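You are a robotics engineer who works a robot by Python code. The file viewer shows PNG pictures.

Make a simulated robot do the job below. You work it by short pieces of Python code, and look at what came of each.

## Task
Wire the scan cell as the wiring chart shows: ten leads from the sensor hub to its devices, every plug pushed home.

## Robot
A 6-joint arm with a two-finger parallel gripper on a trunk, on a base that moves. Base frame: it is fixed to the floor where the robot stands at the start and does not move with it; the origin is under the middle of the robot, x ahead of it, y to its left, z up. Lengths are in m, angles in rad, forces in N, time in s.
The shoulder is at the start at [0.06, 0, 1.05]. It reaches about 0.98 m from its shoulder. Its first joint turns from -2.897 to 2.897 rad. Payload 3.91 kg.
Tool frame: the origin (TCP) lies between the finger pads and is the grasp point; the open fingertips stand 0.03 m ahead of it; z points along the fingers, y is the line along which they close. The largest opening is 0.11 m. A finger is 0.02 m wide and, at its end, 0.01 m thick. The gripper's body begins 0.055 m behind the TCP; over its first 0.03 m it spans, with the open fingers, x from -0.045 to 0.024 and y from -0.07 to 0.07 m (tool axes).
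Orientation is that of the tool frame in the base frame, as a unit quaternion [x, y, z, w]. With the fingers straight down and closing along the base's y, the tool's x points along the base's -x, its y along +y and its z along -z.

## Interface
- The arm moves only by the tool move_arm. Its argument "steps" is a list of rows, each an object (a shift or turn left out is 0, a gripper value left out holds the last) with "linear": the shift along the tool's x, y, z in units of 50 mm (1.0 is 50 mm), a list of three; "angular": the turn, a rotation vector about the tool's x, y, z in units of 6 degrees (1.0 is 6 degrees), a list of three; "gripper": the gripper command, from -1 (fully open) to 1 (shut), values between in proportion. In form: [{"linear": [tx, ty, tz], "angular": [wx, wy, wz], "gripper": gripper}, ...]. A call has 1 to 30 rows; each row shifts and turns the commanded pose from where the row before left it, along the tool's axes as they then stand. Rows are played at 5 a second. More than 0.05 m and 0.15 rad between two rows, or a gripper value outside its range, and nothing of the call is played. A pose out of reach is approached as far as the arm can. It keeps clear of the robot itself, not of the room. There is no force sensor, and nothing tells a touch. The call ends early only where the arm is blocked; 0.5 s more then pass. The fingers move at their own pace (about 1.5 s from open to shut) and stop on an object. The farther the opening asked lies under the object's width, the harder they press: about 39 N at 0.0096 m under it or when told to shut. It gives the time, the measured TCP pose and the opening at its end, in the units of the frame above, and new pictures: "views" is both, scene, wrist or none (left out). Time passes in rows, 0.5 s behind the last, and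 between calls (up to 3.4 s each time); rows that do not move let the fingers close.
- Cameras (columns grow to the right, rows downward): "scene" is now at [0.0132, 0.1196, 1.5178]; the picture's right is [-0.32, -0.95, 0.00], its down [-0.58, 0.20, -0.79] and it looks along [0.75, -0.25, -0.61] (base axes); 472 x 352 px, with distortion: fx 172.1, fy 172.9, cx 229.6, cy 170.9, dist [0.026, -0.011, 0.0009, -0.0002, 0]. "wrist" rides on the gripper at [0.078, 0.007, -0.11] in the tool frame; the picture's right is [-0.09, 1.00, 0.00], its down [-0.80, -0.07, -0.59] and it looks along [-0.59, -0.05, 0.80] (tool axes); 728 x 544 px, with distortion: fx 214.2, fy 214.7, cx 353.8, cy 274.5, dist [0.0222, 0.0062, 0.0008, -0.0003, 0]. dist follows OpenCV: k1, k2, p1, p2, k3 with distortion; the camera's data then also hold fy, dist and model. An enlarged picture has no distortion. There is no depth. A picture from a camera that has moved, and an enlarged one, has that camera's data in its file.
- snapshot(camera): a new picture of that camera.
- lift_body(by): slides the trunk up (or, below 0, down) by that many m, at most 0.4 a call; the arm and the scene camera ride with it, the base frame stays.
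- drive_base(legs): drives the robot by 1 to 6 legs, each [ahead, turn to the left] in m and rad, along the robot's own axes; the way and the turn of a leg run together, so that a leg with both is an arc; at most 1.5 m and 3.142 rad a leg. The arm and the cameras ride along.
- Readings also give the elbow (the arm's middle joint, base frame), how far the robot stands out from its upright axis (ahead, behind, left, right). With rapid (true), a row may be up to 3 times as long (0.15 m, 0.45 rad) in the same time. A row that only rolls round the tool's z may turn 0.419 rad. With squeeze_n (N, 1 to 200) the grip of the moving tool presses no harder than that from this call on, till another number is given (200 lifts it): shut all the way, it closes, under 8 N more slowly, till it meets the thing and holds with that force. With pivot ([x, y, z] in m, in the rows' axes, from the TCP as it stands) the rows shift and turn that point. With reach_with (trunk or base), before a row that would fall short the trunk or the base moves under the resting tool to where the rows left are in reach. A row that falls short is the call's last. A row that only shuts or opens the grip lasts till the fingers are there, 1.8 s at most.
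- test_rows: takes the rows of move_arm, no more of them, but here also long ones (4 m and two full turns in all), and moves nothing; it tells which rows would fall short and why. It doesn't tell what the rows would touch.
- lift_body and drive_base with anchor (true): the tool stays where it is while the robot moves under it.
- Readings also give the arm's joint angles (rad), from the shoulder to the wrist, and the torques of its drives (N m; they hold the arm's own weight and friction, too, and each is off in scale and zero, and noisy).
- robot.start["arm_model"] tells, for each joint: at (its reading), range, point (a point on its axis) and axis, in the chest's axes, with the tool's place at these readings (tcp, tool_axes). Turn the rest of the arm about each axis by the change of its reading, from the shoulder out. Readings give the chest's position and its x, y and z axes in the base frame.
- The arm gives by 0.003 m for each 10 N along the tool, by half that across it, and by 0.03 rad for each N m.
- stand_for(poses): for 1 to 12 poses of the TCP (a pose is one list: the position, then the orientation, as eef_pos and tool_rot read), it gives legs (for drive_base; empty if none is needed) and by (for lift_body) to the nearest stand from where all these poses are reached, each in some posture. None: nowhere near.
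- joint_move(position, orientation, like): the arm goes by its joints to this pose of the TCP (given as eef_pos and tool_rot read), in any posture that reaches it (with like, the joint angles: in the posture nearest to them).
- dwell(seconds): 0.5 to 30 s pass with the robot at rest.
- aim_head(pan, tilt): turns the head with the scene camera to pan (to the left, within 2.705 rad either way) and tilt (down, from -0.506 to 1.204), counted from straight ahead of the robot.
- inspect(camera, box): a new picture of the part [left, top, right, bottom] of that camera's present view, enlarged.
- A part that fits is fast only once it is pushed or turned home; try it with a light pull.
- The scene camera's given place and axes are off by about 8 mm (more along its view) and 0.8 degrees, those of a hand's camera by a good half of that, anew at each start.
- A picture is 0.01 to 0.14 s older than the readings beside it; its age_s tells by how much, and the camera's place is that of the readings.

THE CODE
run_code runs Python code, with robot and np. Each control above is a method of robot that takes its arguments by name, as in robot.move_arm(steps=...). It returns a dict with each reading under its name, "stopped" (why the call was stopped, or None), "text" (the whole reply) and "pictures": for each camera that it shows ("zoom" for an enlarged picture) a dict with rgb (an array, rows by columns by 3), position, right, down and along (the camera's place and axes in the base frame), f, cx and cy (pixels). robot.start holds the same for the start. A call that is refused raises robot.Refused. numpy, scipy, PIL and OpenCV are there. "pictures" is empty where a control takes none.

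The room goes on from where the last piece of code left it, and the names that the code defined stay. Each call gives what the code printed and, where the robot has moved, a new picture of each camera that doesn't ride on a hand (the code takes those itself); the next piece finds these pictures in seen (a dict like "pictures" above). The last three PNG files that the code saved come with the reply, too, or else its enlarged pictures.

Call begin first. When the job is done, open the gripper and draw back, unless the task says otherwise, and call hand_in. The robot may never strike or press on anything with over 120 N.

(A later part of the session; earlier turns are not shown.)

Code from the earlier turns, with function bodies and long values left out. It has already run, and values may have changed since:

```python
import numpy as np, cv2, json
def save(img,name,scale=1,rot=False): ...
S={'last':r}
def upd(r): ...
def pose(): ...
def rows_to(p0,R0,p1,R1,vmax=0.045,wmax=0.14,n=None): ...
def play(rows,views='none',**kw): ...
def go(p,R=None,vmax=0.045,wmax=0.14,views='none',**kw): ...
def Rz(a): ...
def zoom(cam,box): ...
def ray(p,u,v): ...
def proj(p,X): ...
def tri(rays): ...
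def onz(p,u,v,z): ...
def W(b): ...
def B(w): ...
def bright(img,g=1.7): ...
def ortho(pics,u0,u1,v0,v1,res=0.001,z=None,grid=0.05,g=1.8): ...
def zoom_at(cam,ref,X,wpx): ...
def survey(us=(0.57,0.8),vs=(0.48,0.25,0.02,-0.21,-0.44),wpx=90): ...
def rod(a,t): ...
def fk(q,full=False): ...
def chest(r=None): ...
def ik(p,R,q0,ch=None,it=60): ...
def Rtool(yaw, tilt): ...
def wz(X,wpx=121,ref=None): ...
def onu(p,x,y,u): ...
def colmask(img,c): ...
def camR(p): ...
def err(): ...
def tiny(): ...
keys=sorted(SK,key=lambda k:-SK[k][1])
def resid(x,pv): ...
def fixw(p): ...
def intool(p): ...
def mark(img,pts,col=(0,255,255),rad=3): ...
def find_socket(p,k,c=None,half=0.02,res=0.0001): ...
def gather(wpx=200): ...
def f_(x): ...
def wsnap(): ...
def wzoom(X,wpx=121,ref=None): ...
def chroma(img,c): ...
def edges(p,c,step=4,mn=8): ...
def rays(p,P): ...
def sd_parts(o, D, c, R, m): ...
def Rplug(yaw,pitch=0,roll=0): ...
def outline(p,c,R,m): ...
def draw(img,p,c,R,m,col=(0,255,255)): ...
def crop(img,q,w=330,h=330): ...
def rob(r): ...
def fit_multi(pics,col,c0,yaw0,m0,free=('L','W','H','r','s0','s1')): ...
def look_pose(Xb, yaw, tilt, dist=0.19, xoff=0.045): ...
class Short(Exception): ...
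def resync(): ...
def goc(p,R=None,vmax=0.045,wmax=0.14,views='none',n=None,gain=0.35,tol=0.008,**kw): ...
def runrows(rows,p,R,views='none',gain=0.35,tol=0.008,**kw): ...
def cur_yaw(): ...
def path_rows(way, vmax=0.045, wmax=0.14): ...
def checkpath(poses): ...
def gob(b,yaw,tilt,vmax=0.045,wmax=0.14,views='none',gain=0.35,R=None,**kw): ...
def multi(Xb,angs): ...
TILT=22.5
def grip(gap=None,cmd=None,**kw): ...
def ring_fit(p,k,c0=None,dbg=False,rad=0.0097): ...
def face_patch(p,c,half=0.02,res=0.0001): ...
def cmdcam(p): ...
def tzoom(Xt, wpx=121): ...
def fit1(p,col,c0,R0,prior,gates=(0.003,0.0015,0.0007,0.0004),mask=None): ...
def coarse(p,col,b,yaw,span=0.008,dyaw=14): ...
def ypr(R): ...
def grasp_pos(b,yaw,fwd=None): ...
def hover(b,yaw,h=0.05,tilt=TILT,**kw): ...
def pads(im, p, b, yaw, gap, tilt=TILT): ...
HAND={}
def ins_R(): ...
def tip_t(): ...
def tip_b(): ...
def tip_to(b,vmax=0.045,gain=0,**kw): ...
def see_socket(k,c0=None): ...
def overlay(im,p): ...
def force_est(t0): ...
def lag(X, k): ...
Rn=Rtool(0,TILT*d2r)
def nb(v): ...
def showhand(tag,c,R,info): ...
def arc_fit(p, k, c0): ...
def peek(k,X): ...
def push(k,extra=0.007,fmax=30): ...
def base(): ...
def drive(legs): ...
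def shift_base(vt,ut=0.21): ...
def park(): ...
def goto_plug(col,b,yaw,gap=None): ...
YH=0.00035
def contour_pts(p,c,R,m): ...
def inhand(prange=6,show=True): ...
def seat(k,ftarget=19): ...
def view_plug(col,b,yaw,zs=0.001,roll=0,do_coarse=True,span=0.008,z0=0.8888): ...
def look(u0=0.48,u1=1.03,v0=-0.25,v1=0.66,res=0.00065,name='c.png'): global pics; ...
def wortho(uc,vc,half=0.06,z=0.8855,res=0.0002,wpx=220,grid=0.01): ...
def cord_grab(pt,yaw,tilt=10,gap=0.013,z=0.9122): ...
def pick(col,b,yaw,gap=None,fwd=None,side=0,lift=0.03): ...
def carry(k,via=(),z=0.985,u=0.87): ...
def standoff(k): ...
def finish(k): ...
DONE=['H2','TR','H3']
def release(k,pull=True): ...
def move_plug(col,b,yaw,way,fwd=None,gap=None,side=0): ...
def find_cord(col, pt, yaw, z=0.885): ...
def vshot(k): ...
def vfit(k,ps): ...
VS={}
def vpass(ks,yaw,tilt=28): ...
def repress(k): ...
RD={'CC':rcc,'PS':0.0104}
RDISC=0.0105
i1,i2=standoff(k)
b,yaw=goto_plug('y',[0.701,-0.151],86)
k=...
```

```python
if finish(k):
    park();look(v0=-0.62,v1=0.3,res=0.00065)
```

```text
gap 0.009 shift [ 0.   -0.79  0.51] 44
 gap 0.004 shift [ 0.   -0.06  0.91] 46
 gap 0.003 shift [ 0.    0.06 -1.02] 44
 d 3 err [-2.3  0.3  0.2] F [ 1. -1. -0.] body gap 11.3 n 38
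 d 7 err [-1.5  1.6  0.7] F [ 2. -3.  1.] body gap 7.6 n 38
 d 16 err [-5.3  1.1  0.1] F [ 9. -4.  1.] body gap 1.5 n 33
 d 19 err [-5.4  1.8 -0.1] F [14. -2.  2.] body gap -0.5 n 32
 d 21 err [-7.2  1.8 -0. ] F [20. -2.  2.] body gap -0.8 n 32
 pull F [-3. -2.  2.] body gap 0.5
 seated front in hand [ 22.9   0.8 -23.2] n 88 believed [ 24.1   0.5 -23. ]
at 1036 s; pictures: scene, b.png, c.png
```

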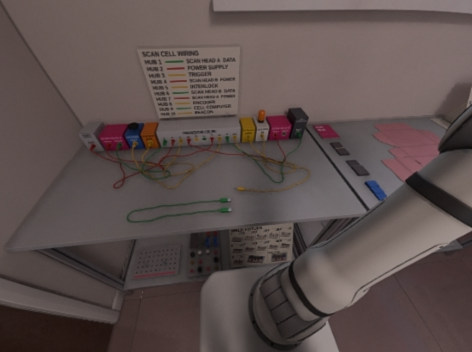

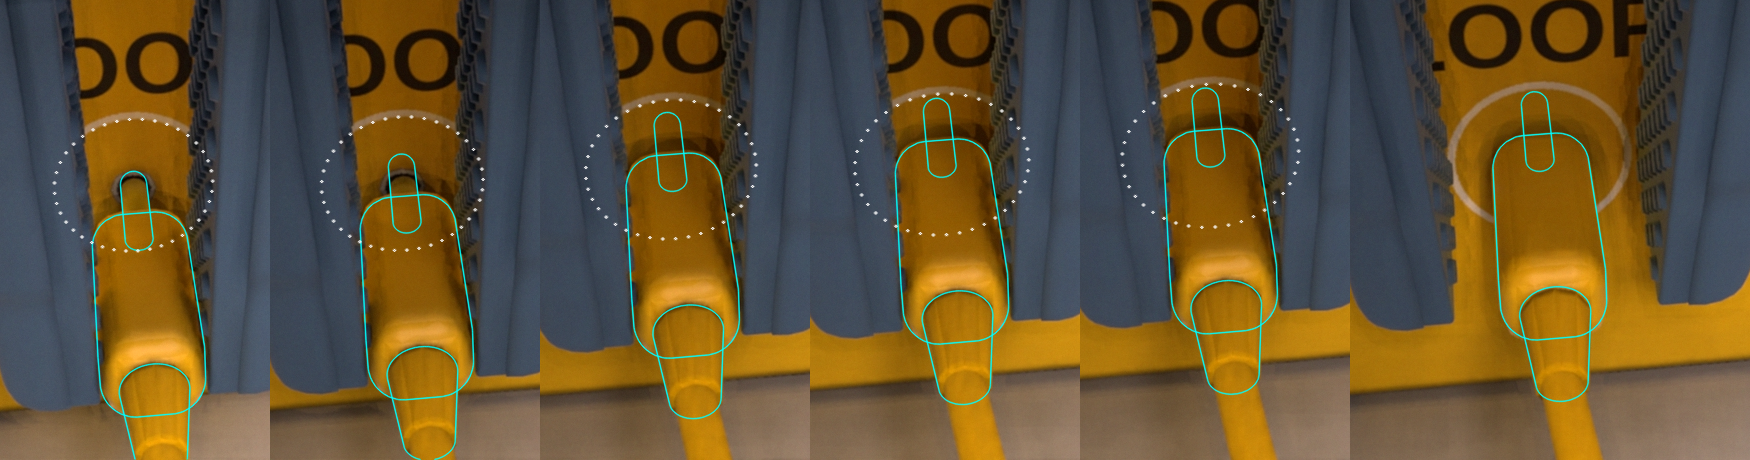

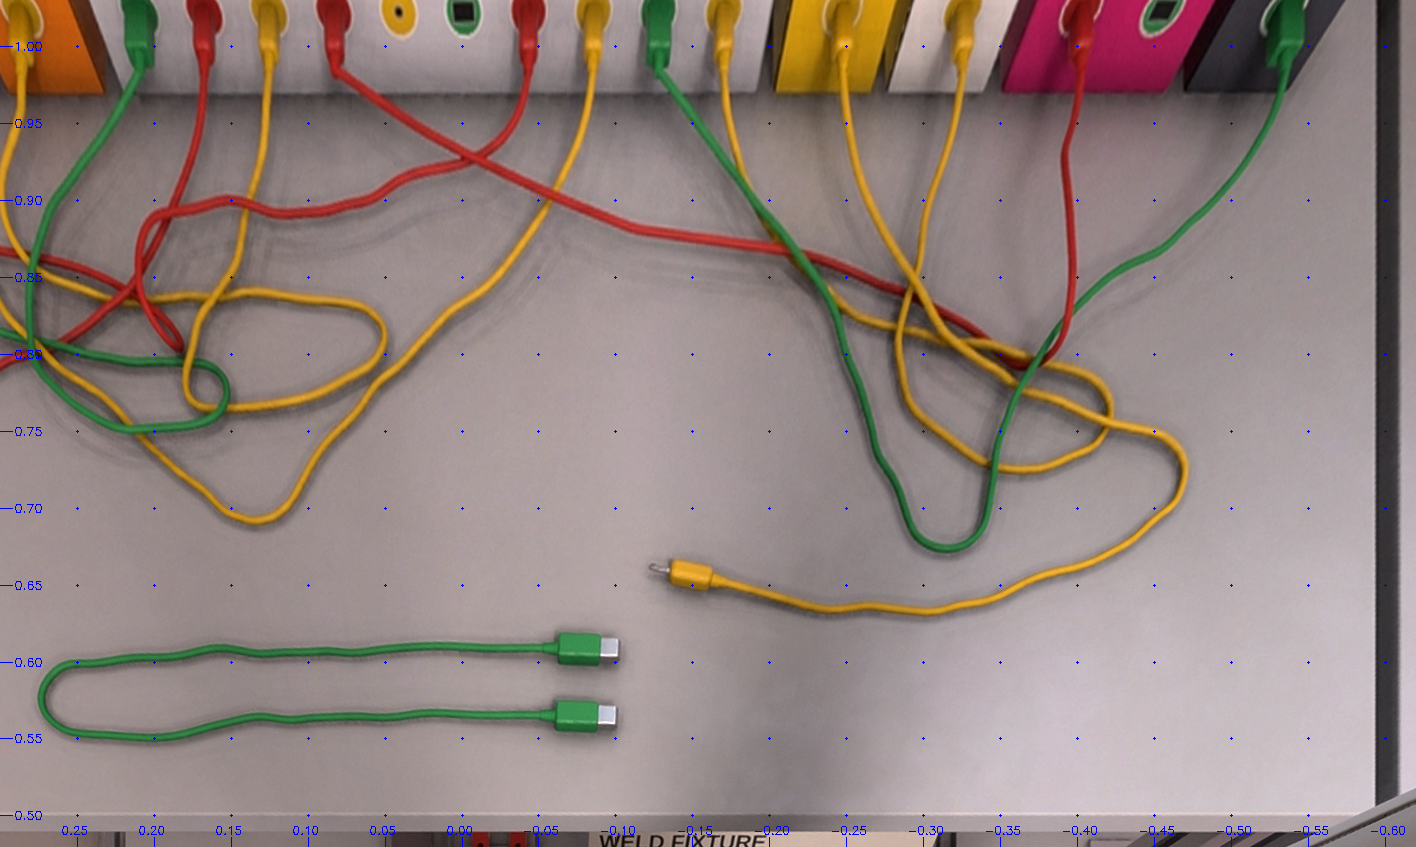

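```python
b,yaw=goto_plug('y',[0.657,-0.149],80)
if S['info']['n']>180:
    pick('y',b,yaw,lift=0.012)
    for p_,y_ in [([0.70,-0.10,0.922],70),([0.75,-0.05,0.924],60),([0.78,-0.02,0.95],45),([0.81,0.01,0.98],25),([0.85,0.04,0.98],0)]:
        r=gob(p_,y_,TILT,vmax=0.008,wmax=0.08);print(err()[0],r['joint torques'])
    z=wzoom(W([0.80,-0.25,0.89]),300);save(bright(z['rgb'],1.6),'b.png',1.3,rot=True)
```

```text
plug y [ 0.6537 -0.15    0.8892] ypr [78.  -1.  -0.3] n 266 266 med 0.028
plug y [ 0.6536 -0.1502  0.8897] ypr [77.8 -0.6 -0.7] n 264 264 med 0.032
down: z 0.9105 err [-0.8 -0.2  0.6] F [-1. -1. -4.]
open free front [ 27.   -0.4 -23.3] ypr [ 0.1  1.4 -0.5] n 218 225 med 0.037
open front [ 26.   -0.4 -22.8] ypr [-0.   0.2 -0.9] n 217 225 med 0.046
gap 0.0109
in hand front [ 26.1   0.5 -22.7] pitch -0.1 score 0.68 moved 0.1
[1.036  0.0375 0.455 ] [0.65, -14.05, -0.63, -7.38, 0.44, 0.14, -0.06]
[ 0.3803 -0.4635 -0.52  ] [-0.29, -15.75, -0.61, -7.99, 0.36, -0.12, -0.04]
[ 0.4697 -1.2193 -0.065 ] [-0.39, -15.91, -0.4, -8.9, 0.15, -0.25, 0.02]
[ 0.4824 -0.9944  0.195 ] [0.03, -17.37, -0.55, -9.21, 0.12, -0.47, -0.04]
[-0.8062  0.4082 -0.13  ] [0.06, -19.92, -0.24, -9.37, -0.04, -0.34, -0.05]
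at 1057 s; pictures: scene, a.png, b.png
```

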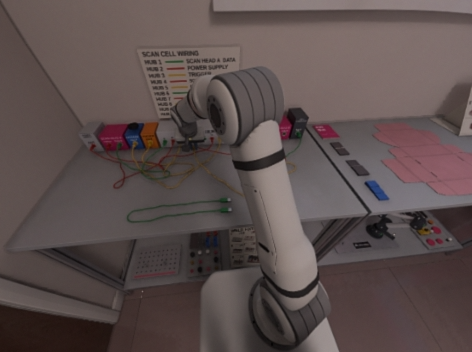

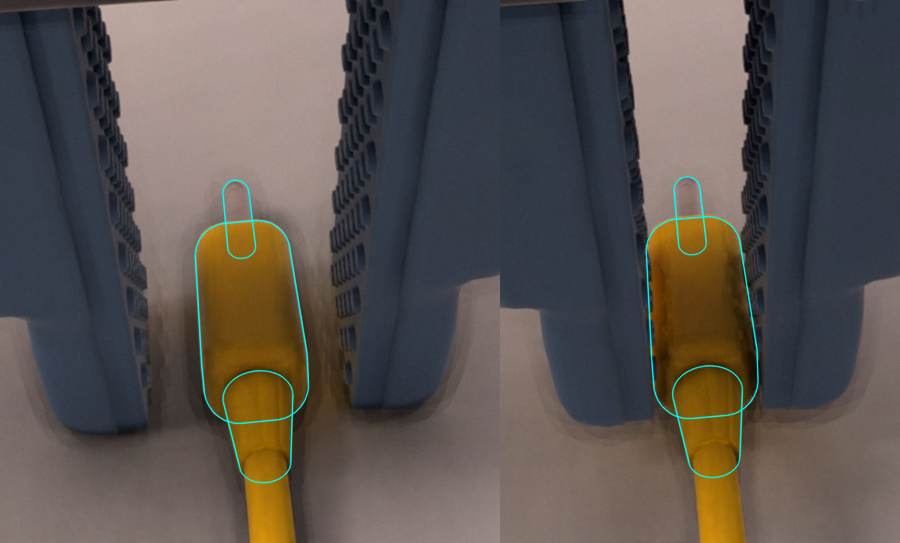

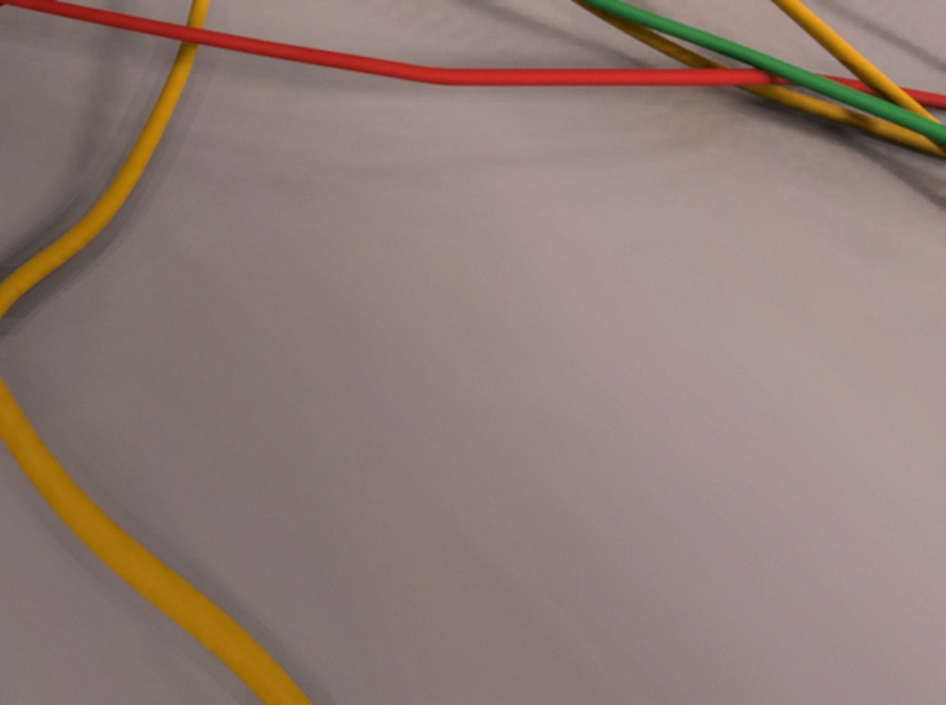

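```python
k='H5';carry(k,z=0.98,u=0.89);print(err(),S['last']['joint torques'])
```

```text
in hand front [ 26.    0.5 -22.8] pitch -0.3 score 0.90 moved -0.1
H5 u ring/read/eef (mm) [-1.3 -0.5 -0. ] n 81 X-SK [-0.75  0.88  1.67]
(array([ 0.012 , -1.508 , -0.2948]), array([2.9143, 5.7746, 0.6869])) [-0.02, -22.43, -0.37, -9.81, -0.03, -0.32, -0.03]
at 1060 s; pictures: scene, c.png
```

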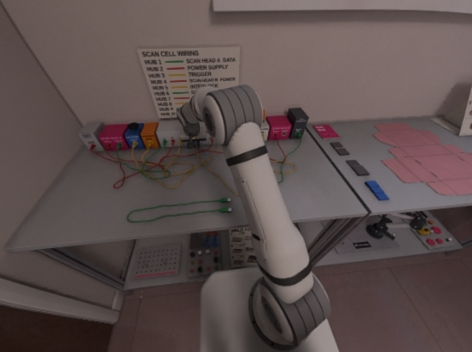

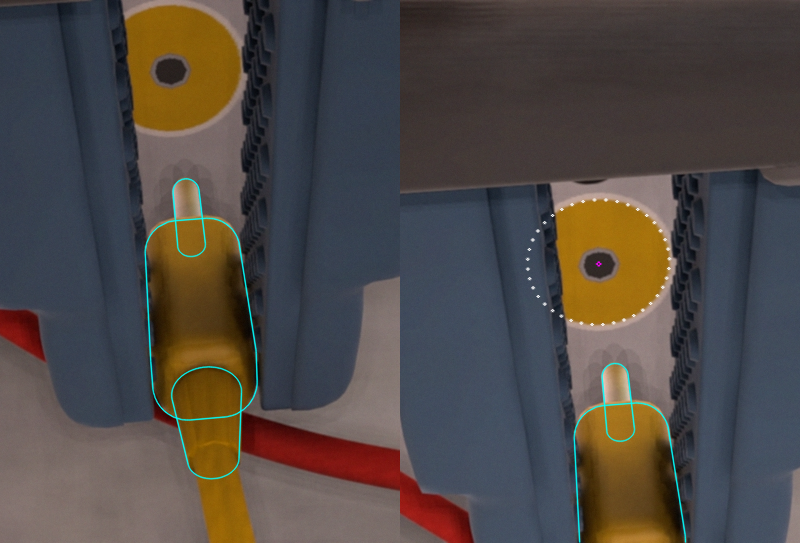

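```python
if finish(k):
    park();look(v0=-0.62,v1=0.3,res=0.00065)
```

```text
gap 0.009 shift [ 0.   -0.73 -1.09] 44
 gap 0.004 shift [0.   0.23 0.5 ] 43
 gap 0.003 shift [ 0.   -0.15 -0.35] 45
 d 3 err [0.1 0.6 0.4] F [2. 1. 0.] body gap 10.8 n 39
 d 7 err [-1.2 -0.3 -0.4] F [ 3. -1.  0.] body gap 6.9 n 38
 d 16 err [-3.3 -0.5  0.5] F [10. -0.  1.] body gap 0.7 n 36
 d 19 err [-6.1  1.1  0.8] F [15. -2.  2.] body gap -0.5 n 33
 d 21 err [-8.   1.1  0.9] F [20. -2. -0.] body gap -0.8 n 33
 pull F [-1. -0. -3.] body gap 0.6
 seated front in hand [ 23.5   1.  -21.9] n 84 believed [ 26.    0.5 -22.8]
at 1077 s; pictures: scene, b.png, c.png
```

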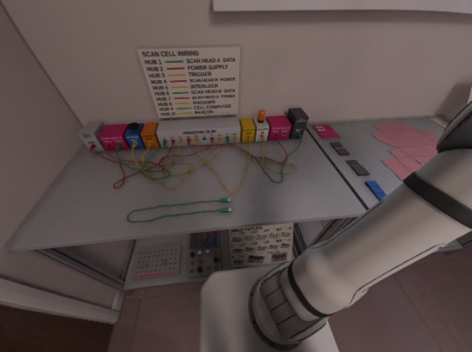

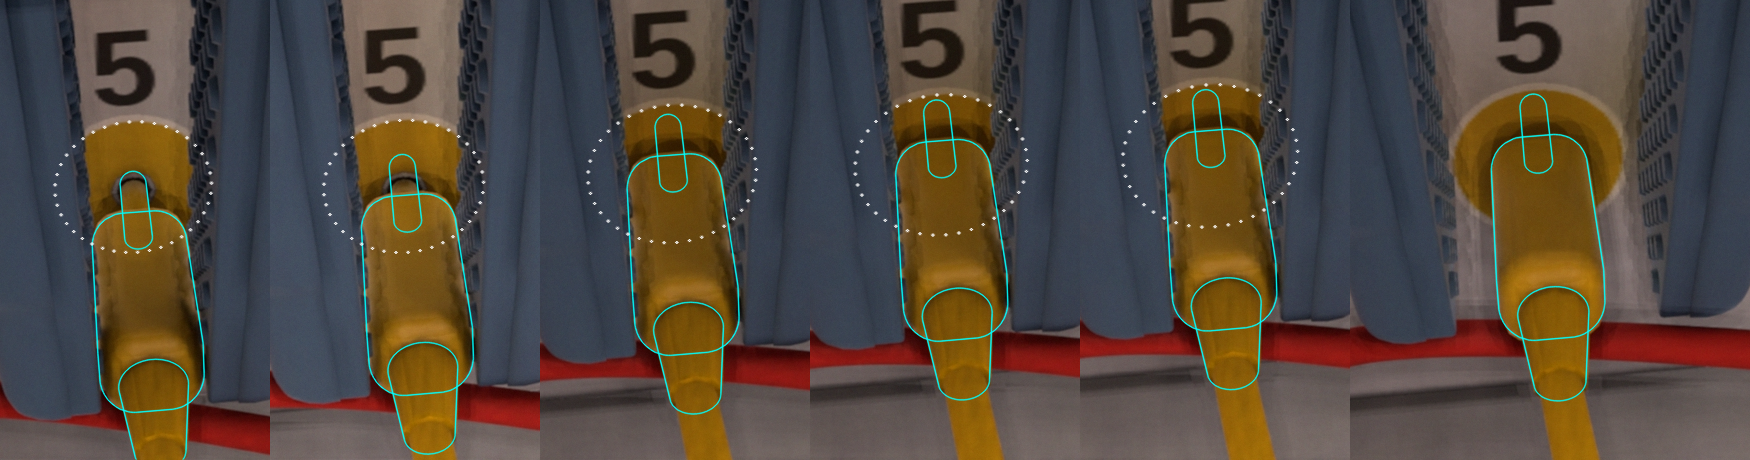

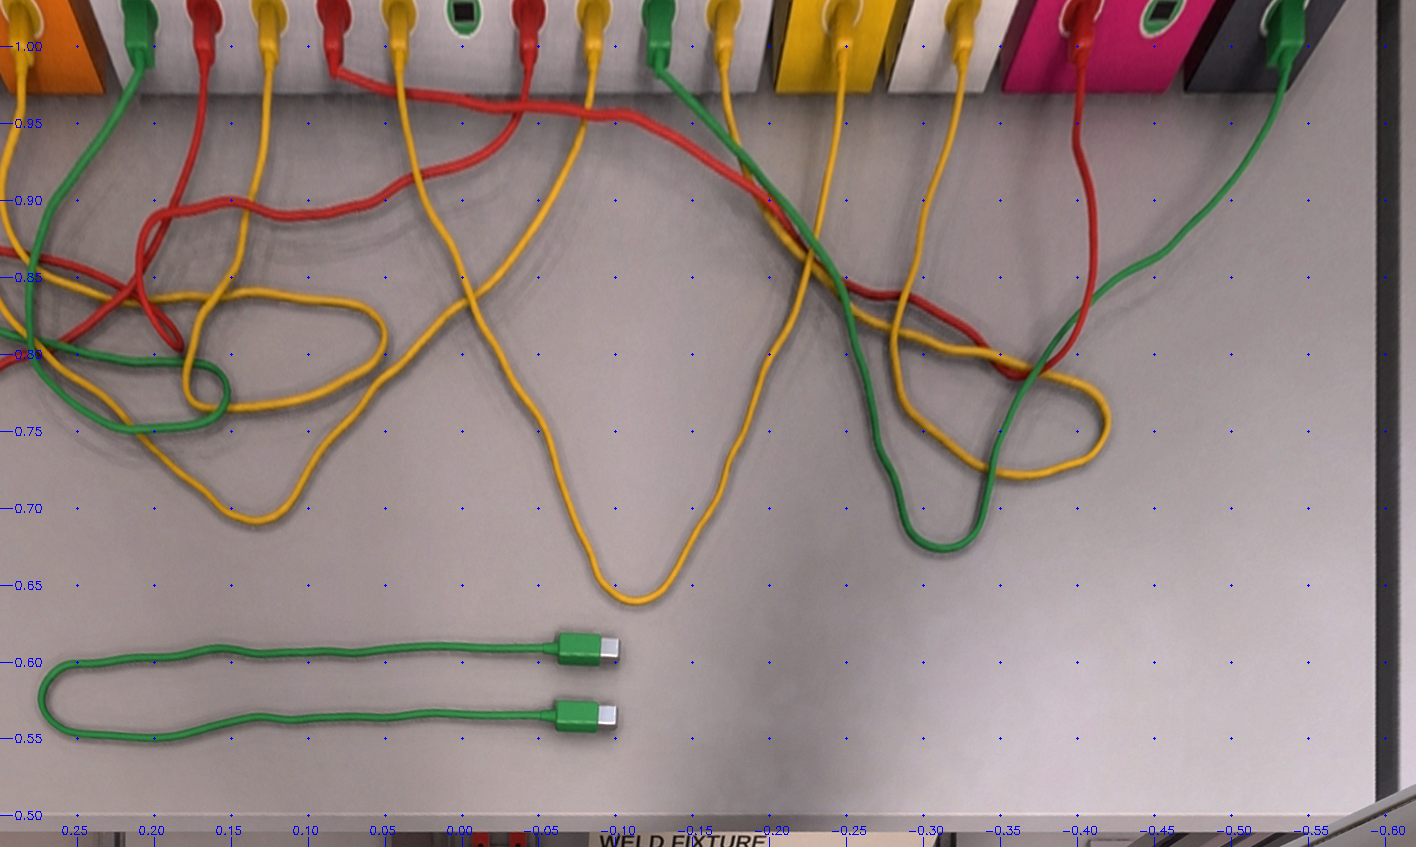

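```python
b,yaw=goto_plug('g',[0.607,-0.076],-91)
if S['info']['n']>180:
    pick('g',b,yaw)
    k='H6';carry(k,[([0.72,-0.05,1.0],-40)],z=0.985,u=0.88)
```

```text
plug g [ 0.6066 -0.0728  0.8891] ypr [-92.2  -2.6  -0.3] n 305 307 med 0.027
plug g [ 0.6059 -0.0747  0.8889] ypr [-92.4  -2.5  -0.3] n 290 295 med 0.027
down: z 0.9105 err [0.  0.2 1.6] F [-1. -1. -3.]
open free front [ 27.   -0.6 -24.5] ypr [-0.1 -0.1  0.2] n 286 301 med 0.044
open front [ 25.   -0.5 -23.2] ypr [-0.1 -1.9 -0.1] n 247 291 med 0.075
gap 0.0139
in hand front [ 25.1   0.5 -22.8] pitch -0.7 score 0.90 moved 0.1
in hand front [ 25.1   0.4 -22.9] pitch -0.7 score 0.85 moved -0.1
H6 u ring/read/eef (mm) [-1.8 -0.7  0.3] n 87 X-SK [-1.06 -0.59  2.13]
at 1096 s; pictures: scene, a.png, c.png
```

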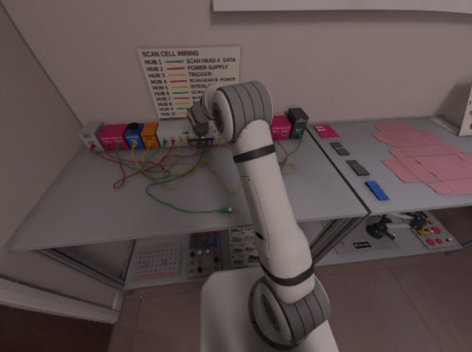

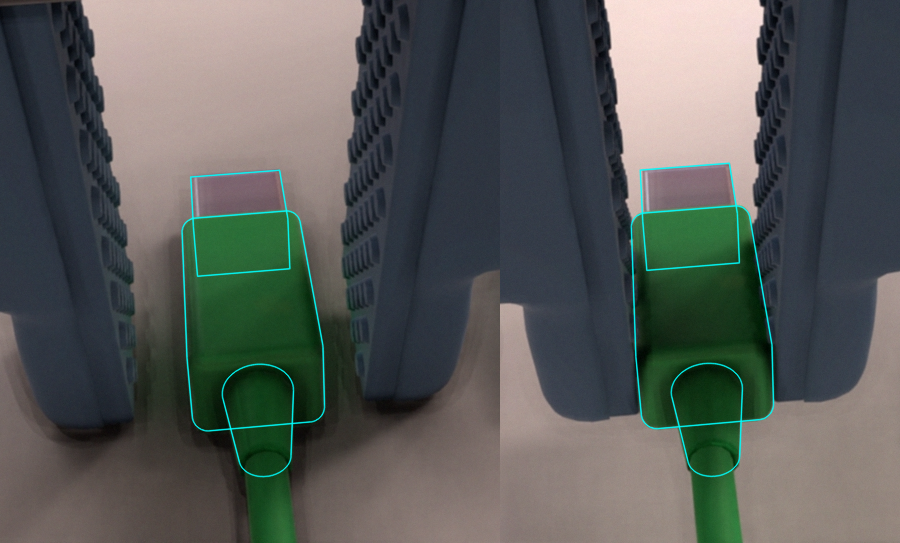

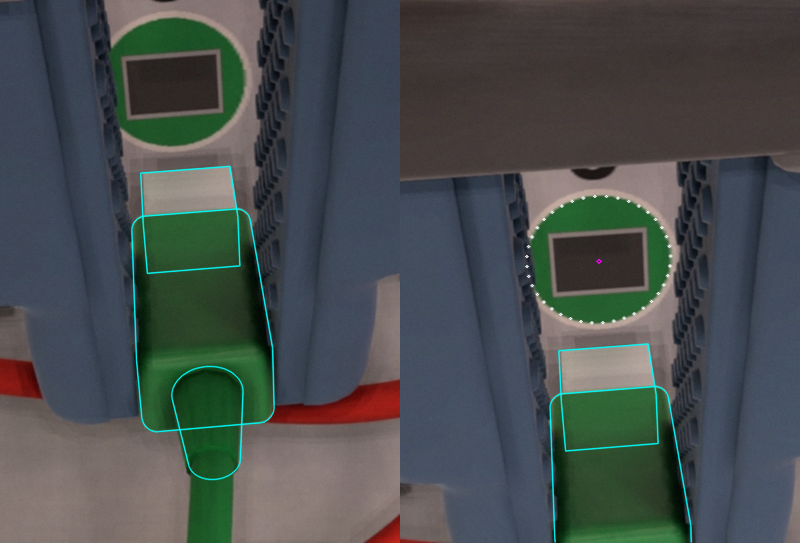

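```python
if finish(k):
    gob([0.78,-0.05,1.02],-30,TILT)
    b,yaw=goto_plug('g',[0.563,-0.075],-91)
```

```text
gap 0.009 shift [0.   0.27 0.12] 55
 gap 0.004 shift [0.   0.71 1.65] 52
 gap 0.003 shift [ 0.   -0.49 -1.1 ] 55
 d 3 err [-2.6 -0.7 -0.2] F [ 2. -1.  0.] body gap 10.3 n 51
 d 7 err [-1.   0.9 -1.5] F [ 4.  1. -0.] body gap 6.3 n 50
 d 14 err [-2.8  0.5 -1. ] F [10.  1.  1.] body gap 0.8 n 44
 d 17 err [-4.7  0.9 -0.1] F [12.  1.  1.] body gap -0.9 n 40
 d 19 err [-6.6  0.9  0. ] F [17.  1.  1.] body gap -1.2 n 38
 pull F [-3.  1.  2.] body gap -0.0
 seated front in hand [ 23.3  -0.7 -24.4] n 74 believed [ 25.1   0.4 -22.9]
plug g [ 0.5623 -0.0728  0.8893] ypr [-90.2  -2.5  -0.4] n 303 307 med 0.027
at 1112 s; pictures: scene, b.png, a.png
```

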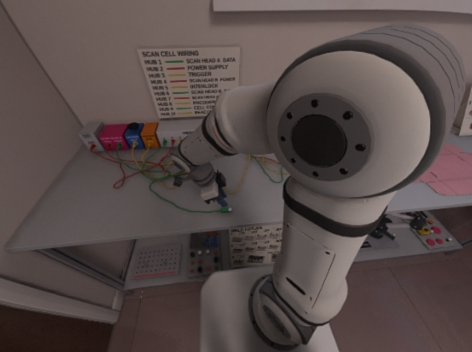

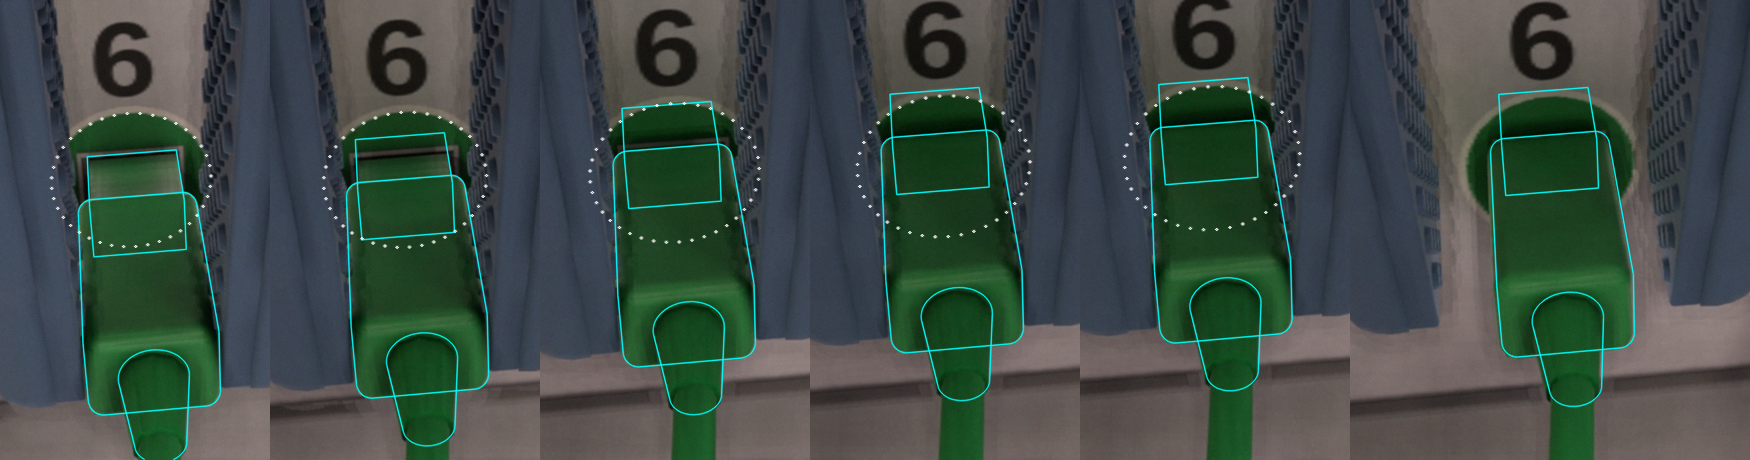

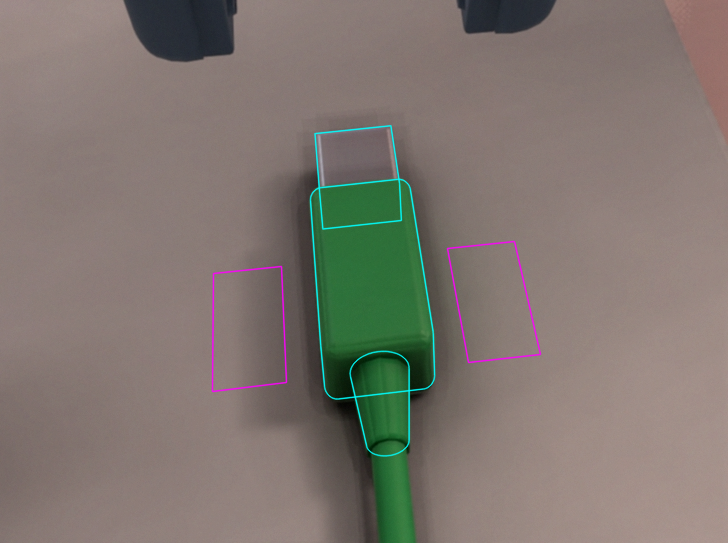

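```python
pick('g',b,yaw)
k='BD';carry(k,[([0.62,-0.2,1.08],-80),([0.72,-0.40,1.07],-45)],z=1.04,u=0.86);print(err(),S['last']['joint torques'])
```

```text
plug g [ 0.5627 -0.0749  0.8883] ypr [-90.   -2.1  -0.2] n 291 295 med 0.021
down: z 0.9095 err [ 1.5 -0.8  2.1] F [-1.  3. -4.]
open free front [ 25.   -1.7 -24.2] ypr [ 0.2 -0.1  0.5] n 271 311 med 0.043
open front [ 23.4  -1.6 -23.2] ypr [ 0.2 -1.4  0.8] n 264 294 med 0.074
gap 0.0137
in hand front [ 24.1   0.5 -22.5] pitch -2.1 score 0.85 moved 1.1
in hand front [ 24.    0.5 -22.4] pitch -1.4 score 0.92 moved -0.1
BD u ring/read/eef (mm) [-0.9  0.5  0.1] n 96 X-SK [-0.29 -1.18  0.85]
(array([-0.1324, -0.0828, -0.0369]), array([ 3.3093, -2.1125,  2.4015])) [0.39, -22.48, -0.39, -10.17, 0.13, -0.25, 0.01]
at 1127 s; pictures: scene, a.png, c.png
```

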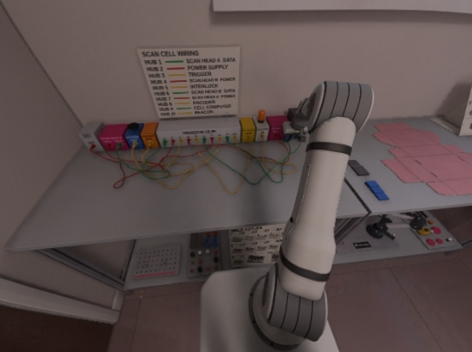

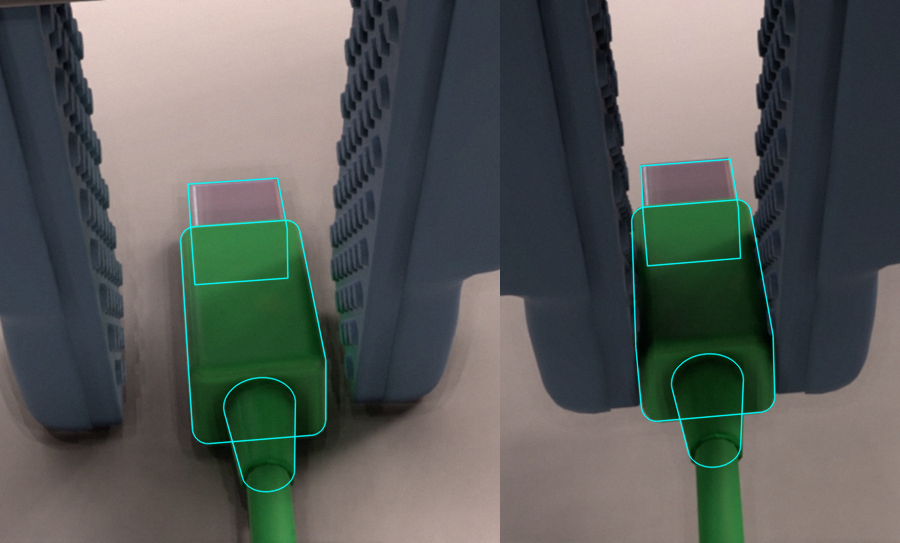

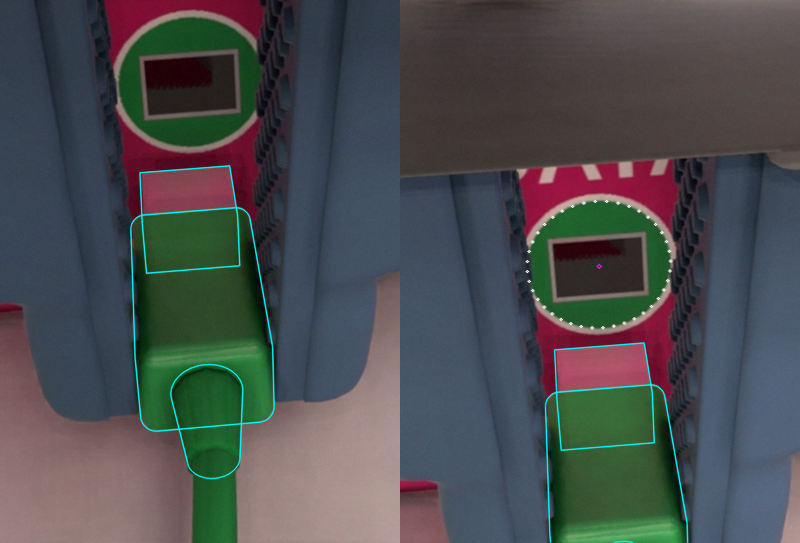

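```python
ok=finish(k);print(ok)
_vshot=vshot
def vshot(k):
    global RDISC
    RDISC=RD.get(k,0.0105)
    try: return _vshot(k)
    finally: RDISC=0.0105
if ok:
    gob([0.84,-0.43,1.03],0,TILT);grip(gap=0.08)
    ks=['CC','BD','BP','BE','IL','H10','H9','H8','H7','H6','H5','H4','H3','H2']
    for k_ in ks: VS[k_]=[]
    vpass(ks,55);vpass(ks[::-1],-45)
    ims=[vfit(k_,VS[k_]) for k_ in ks[::-1] if VS[k_]]
    save(np.hstack(ims[:7]),'a.png',0.9);save(np.hstack(ims[7:]),'c.png',0.9)
```

```text
gap 0.009 shift [ 0.    0.85 -0.82] 53
 gap 0.004 shift [0.   0.35 0.23] 53
 d 3 err [-1.1  0.1  2.2] F [3. 0. 1.] body gap 8.0 n 54
 d 7 err [-1.7 -0.1  1.8] F [7. 2. 0.] body gap 5.7 n 50
 d 14 err [-3.5  0.2  1.7] F [9. 1. 1.] body gap -0.1 n 43
 d 17 err [-6.2  0.2  2. ] F [20.  1.  2.] body gap -0.8 n 42
 d 19 err [-8.1  0.1  2.1] F [21.  1.  2.] body gap -1.1 n 39
 pull F [ 1.  1. -1.] body gap 0.4
 seated front in hand [ 22.6   0.5 -23.1] n 82 believed [ 24.    0.5 -22.4]
True
H2 gap 0.19 mm ypr [-0.4  0.  -1.5] n 191 views 2
H3 gap 0.17 mm ypr [-0.4 -0.1  1.4] n 206 views 2
H4 gap 0.27 mm ypr [0.2 0.2 2.2] n 198 views 2
H5 gap 0.16 mm ypr [ 0.1 -0.   0.9] n 207 views 2
H6 gap 0.08 mm ypr [-0.3 -0.1 -1.4] n 172 views 2
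H7 gap 0.15 mm ypr [-0.1  0.4  0.5] n 208 views 2
H8 gap 0.18 mm ypr [-0.5 -0.  -1. ] n 211 views 2
H9 gap 0.16 mm ypr [ 0.4  0.2 -0.5] n 163 views 2
H10 gap 0.20 mm ypr [ 0.3  0.2 -0.4] n 211 views 2
IL gap 0.50 mm ypr [-0.1  0.2  5.1] n 63 views 2
BE gap 0.18 mm ypr [-0.4 -0.1  0.6] n 204 views 2
BP gap 0.23 mm ypr [-0.2 -0.2 -0.7] n 69 views 2
BD gap 0.04 mm ypr [-0.2  0.4 -0. ] n 76 views 2
CC gap 0.30 mm ypr [ 0.  -0.2 -0.4] n 242 views 2
at 1167 s; pictures: scene, b.png, a.png, c.png
```

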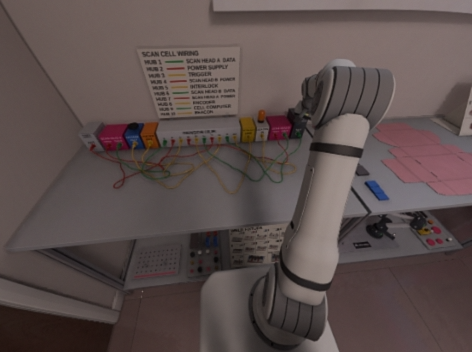

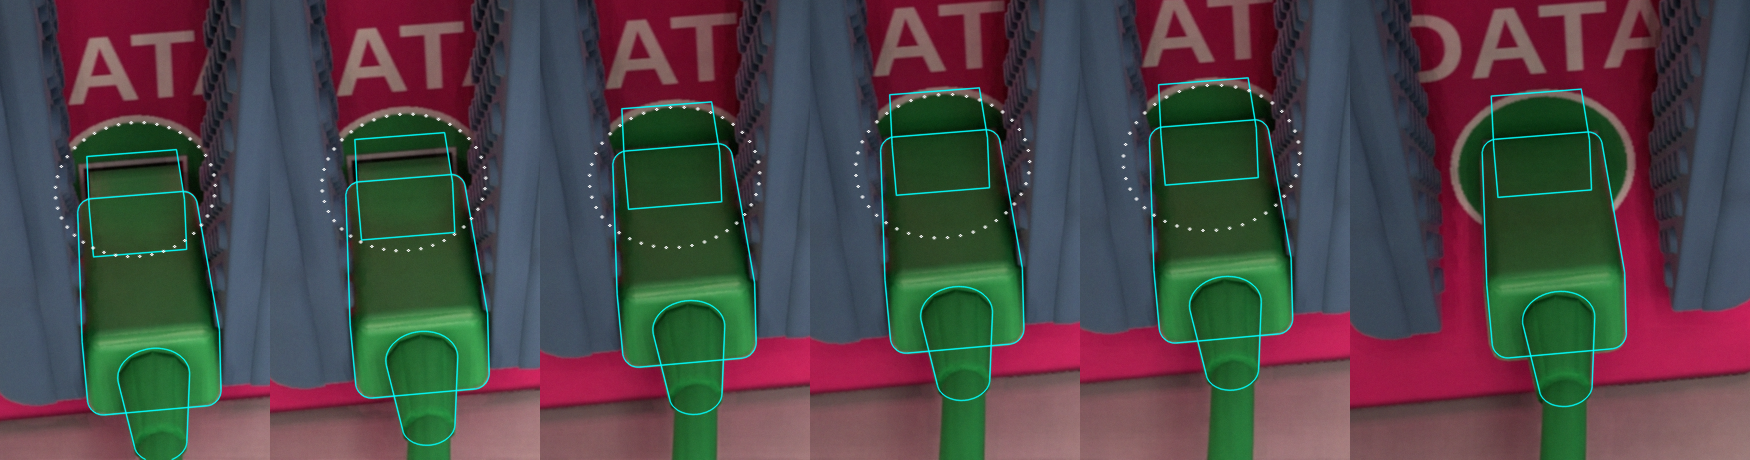

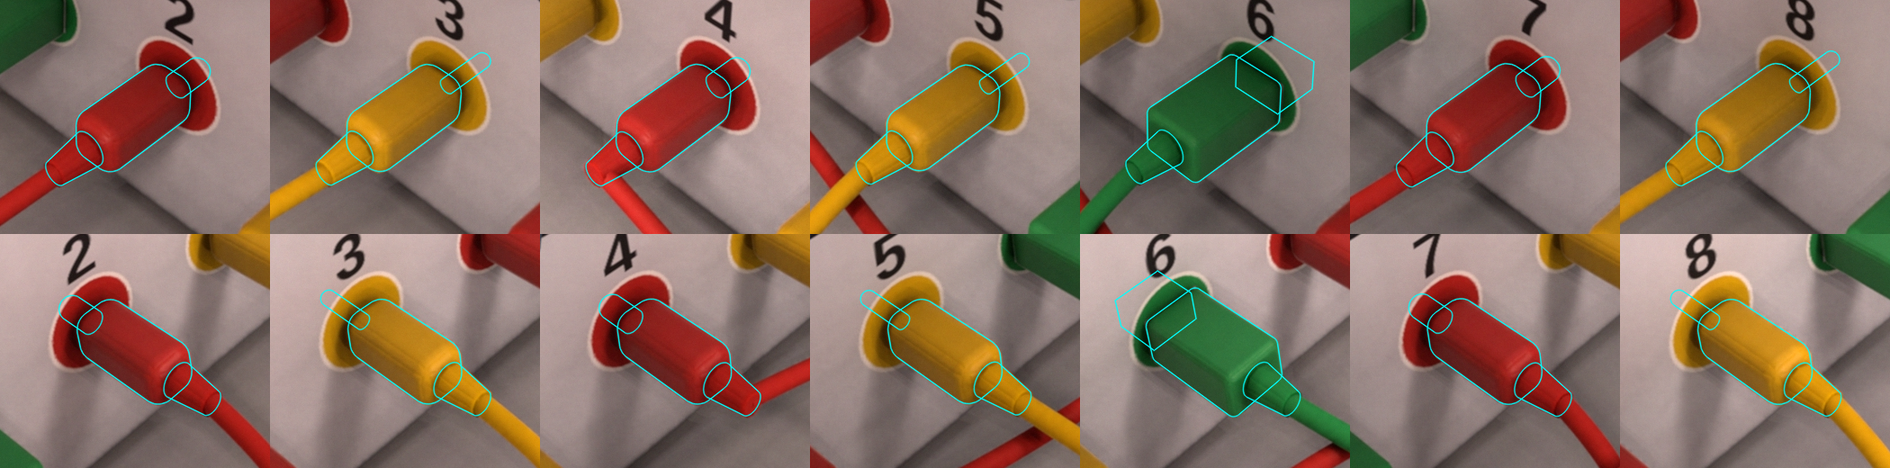

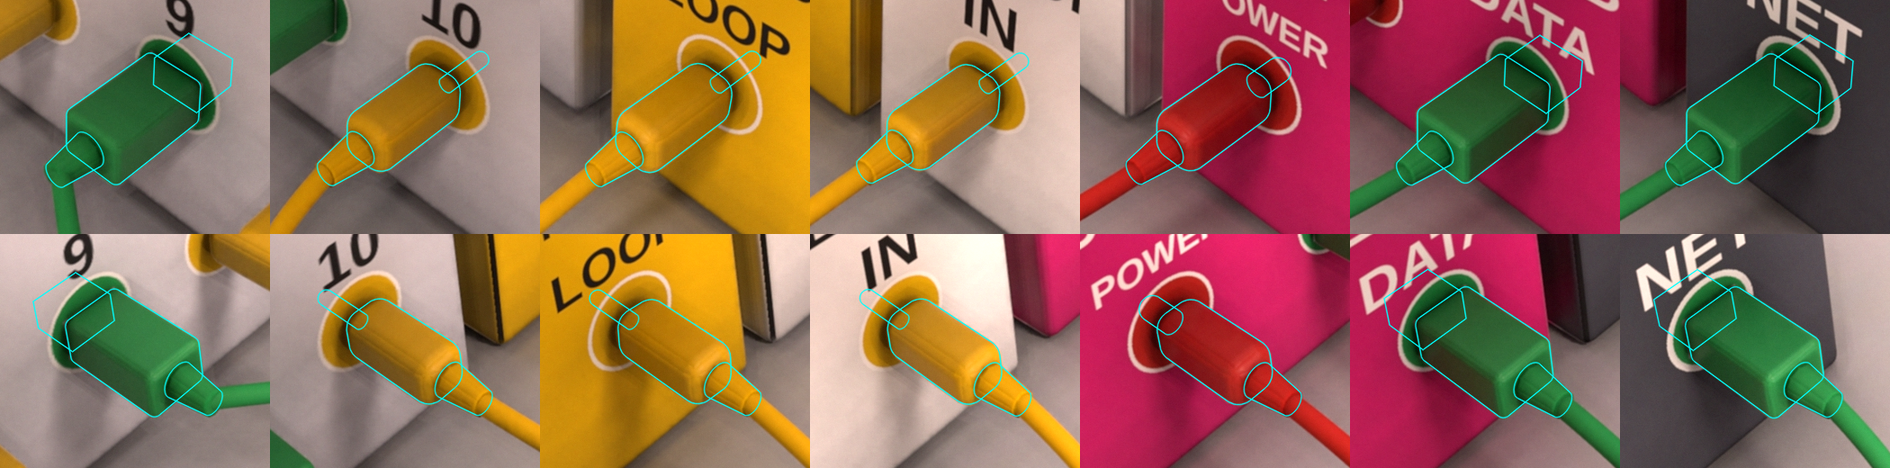

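```python
grip(cmd=-1.0);park();upd(robot.dwell(seconds=5))
look(v0=-0.62,v1=0.64,u0=0.6,u1=1.05,res=0.00065)
ref=robot.snapshot(camera='scene')['pictures']['scene']
zs=[zoom_at('scene',ref,W([0.96,v,0.93]),79) for v in (0.43,0.08,-0.2,-0.42)]
save(bright(np.hstack([z['rgb'] for z in zs]),1.9),'a.png')
print(S['last']['finger_gap'],B(S['last']['eef_pos']),len(DONE),sorted(set(keys)-set(DONE)))
```

```text
0.1097 [ 0.428  -0.6993  1.1976] 20 []
at 1176 s; pictures: scene, c.png, a.png
```

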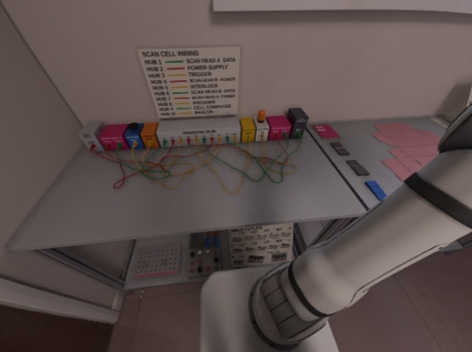

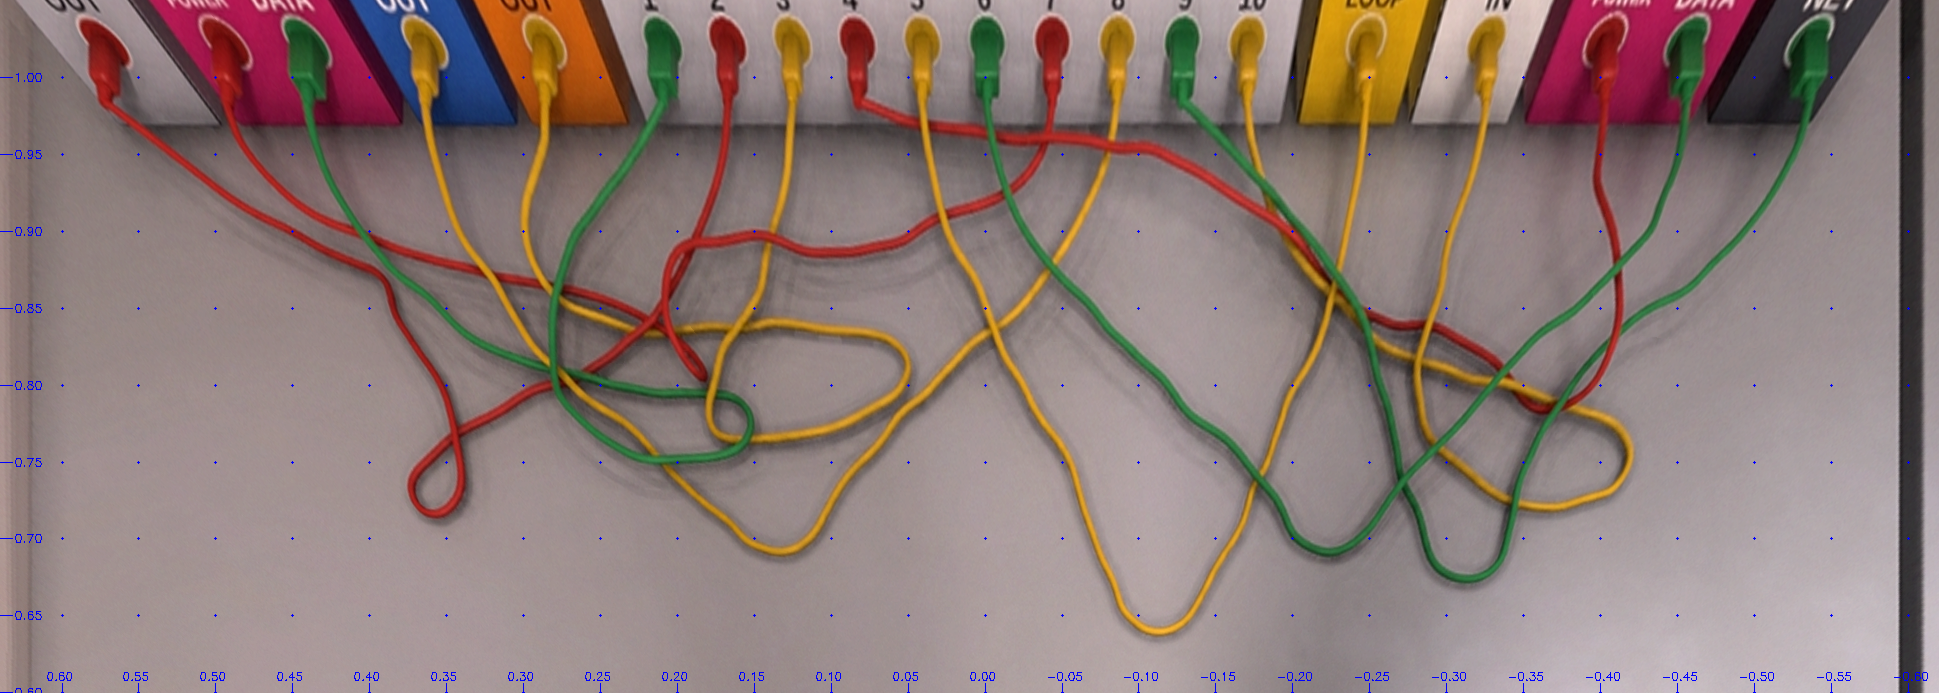

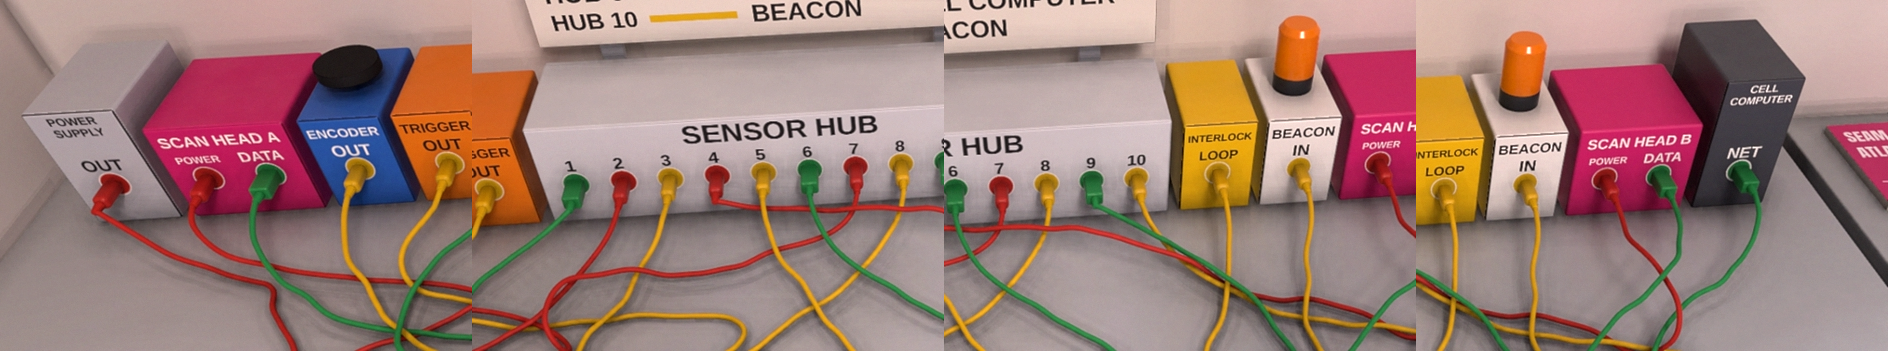

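Request:
hand_in()

```text
Handed in.
```

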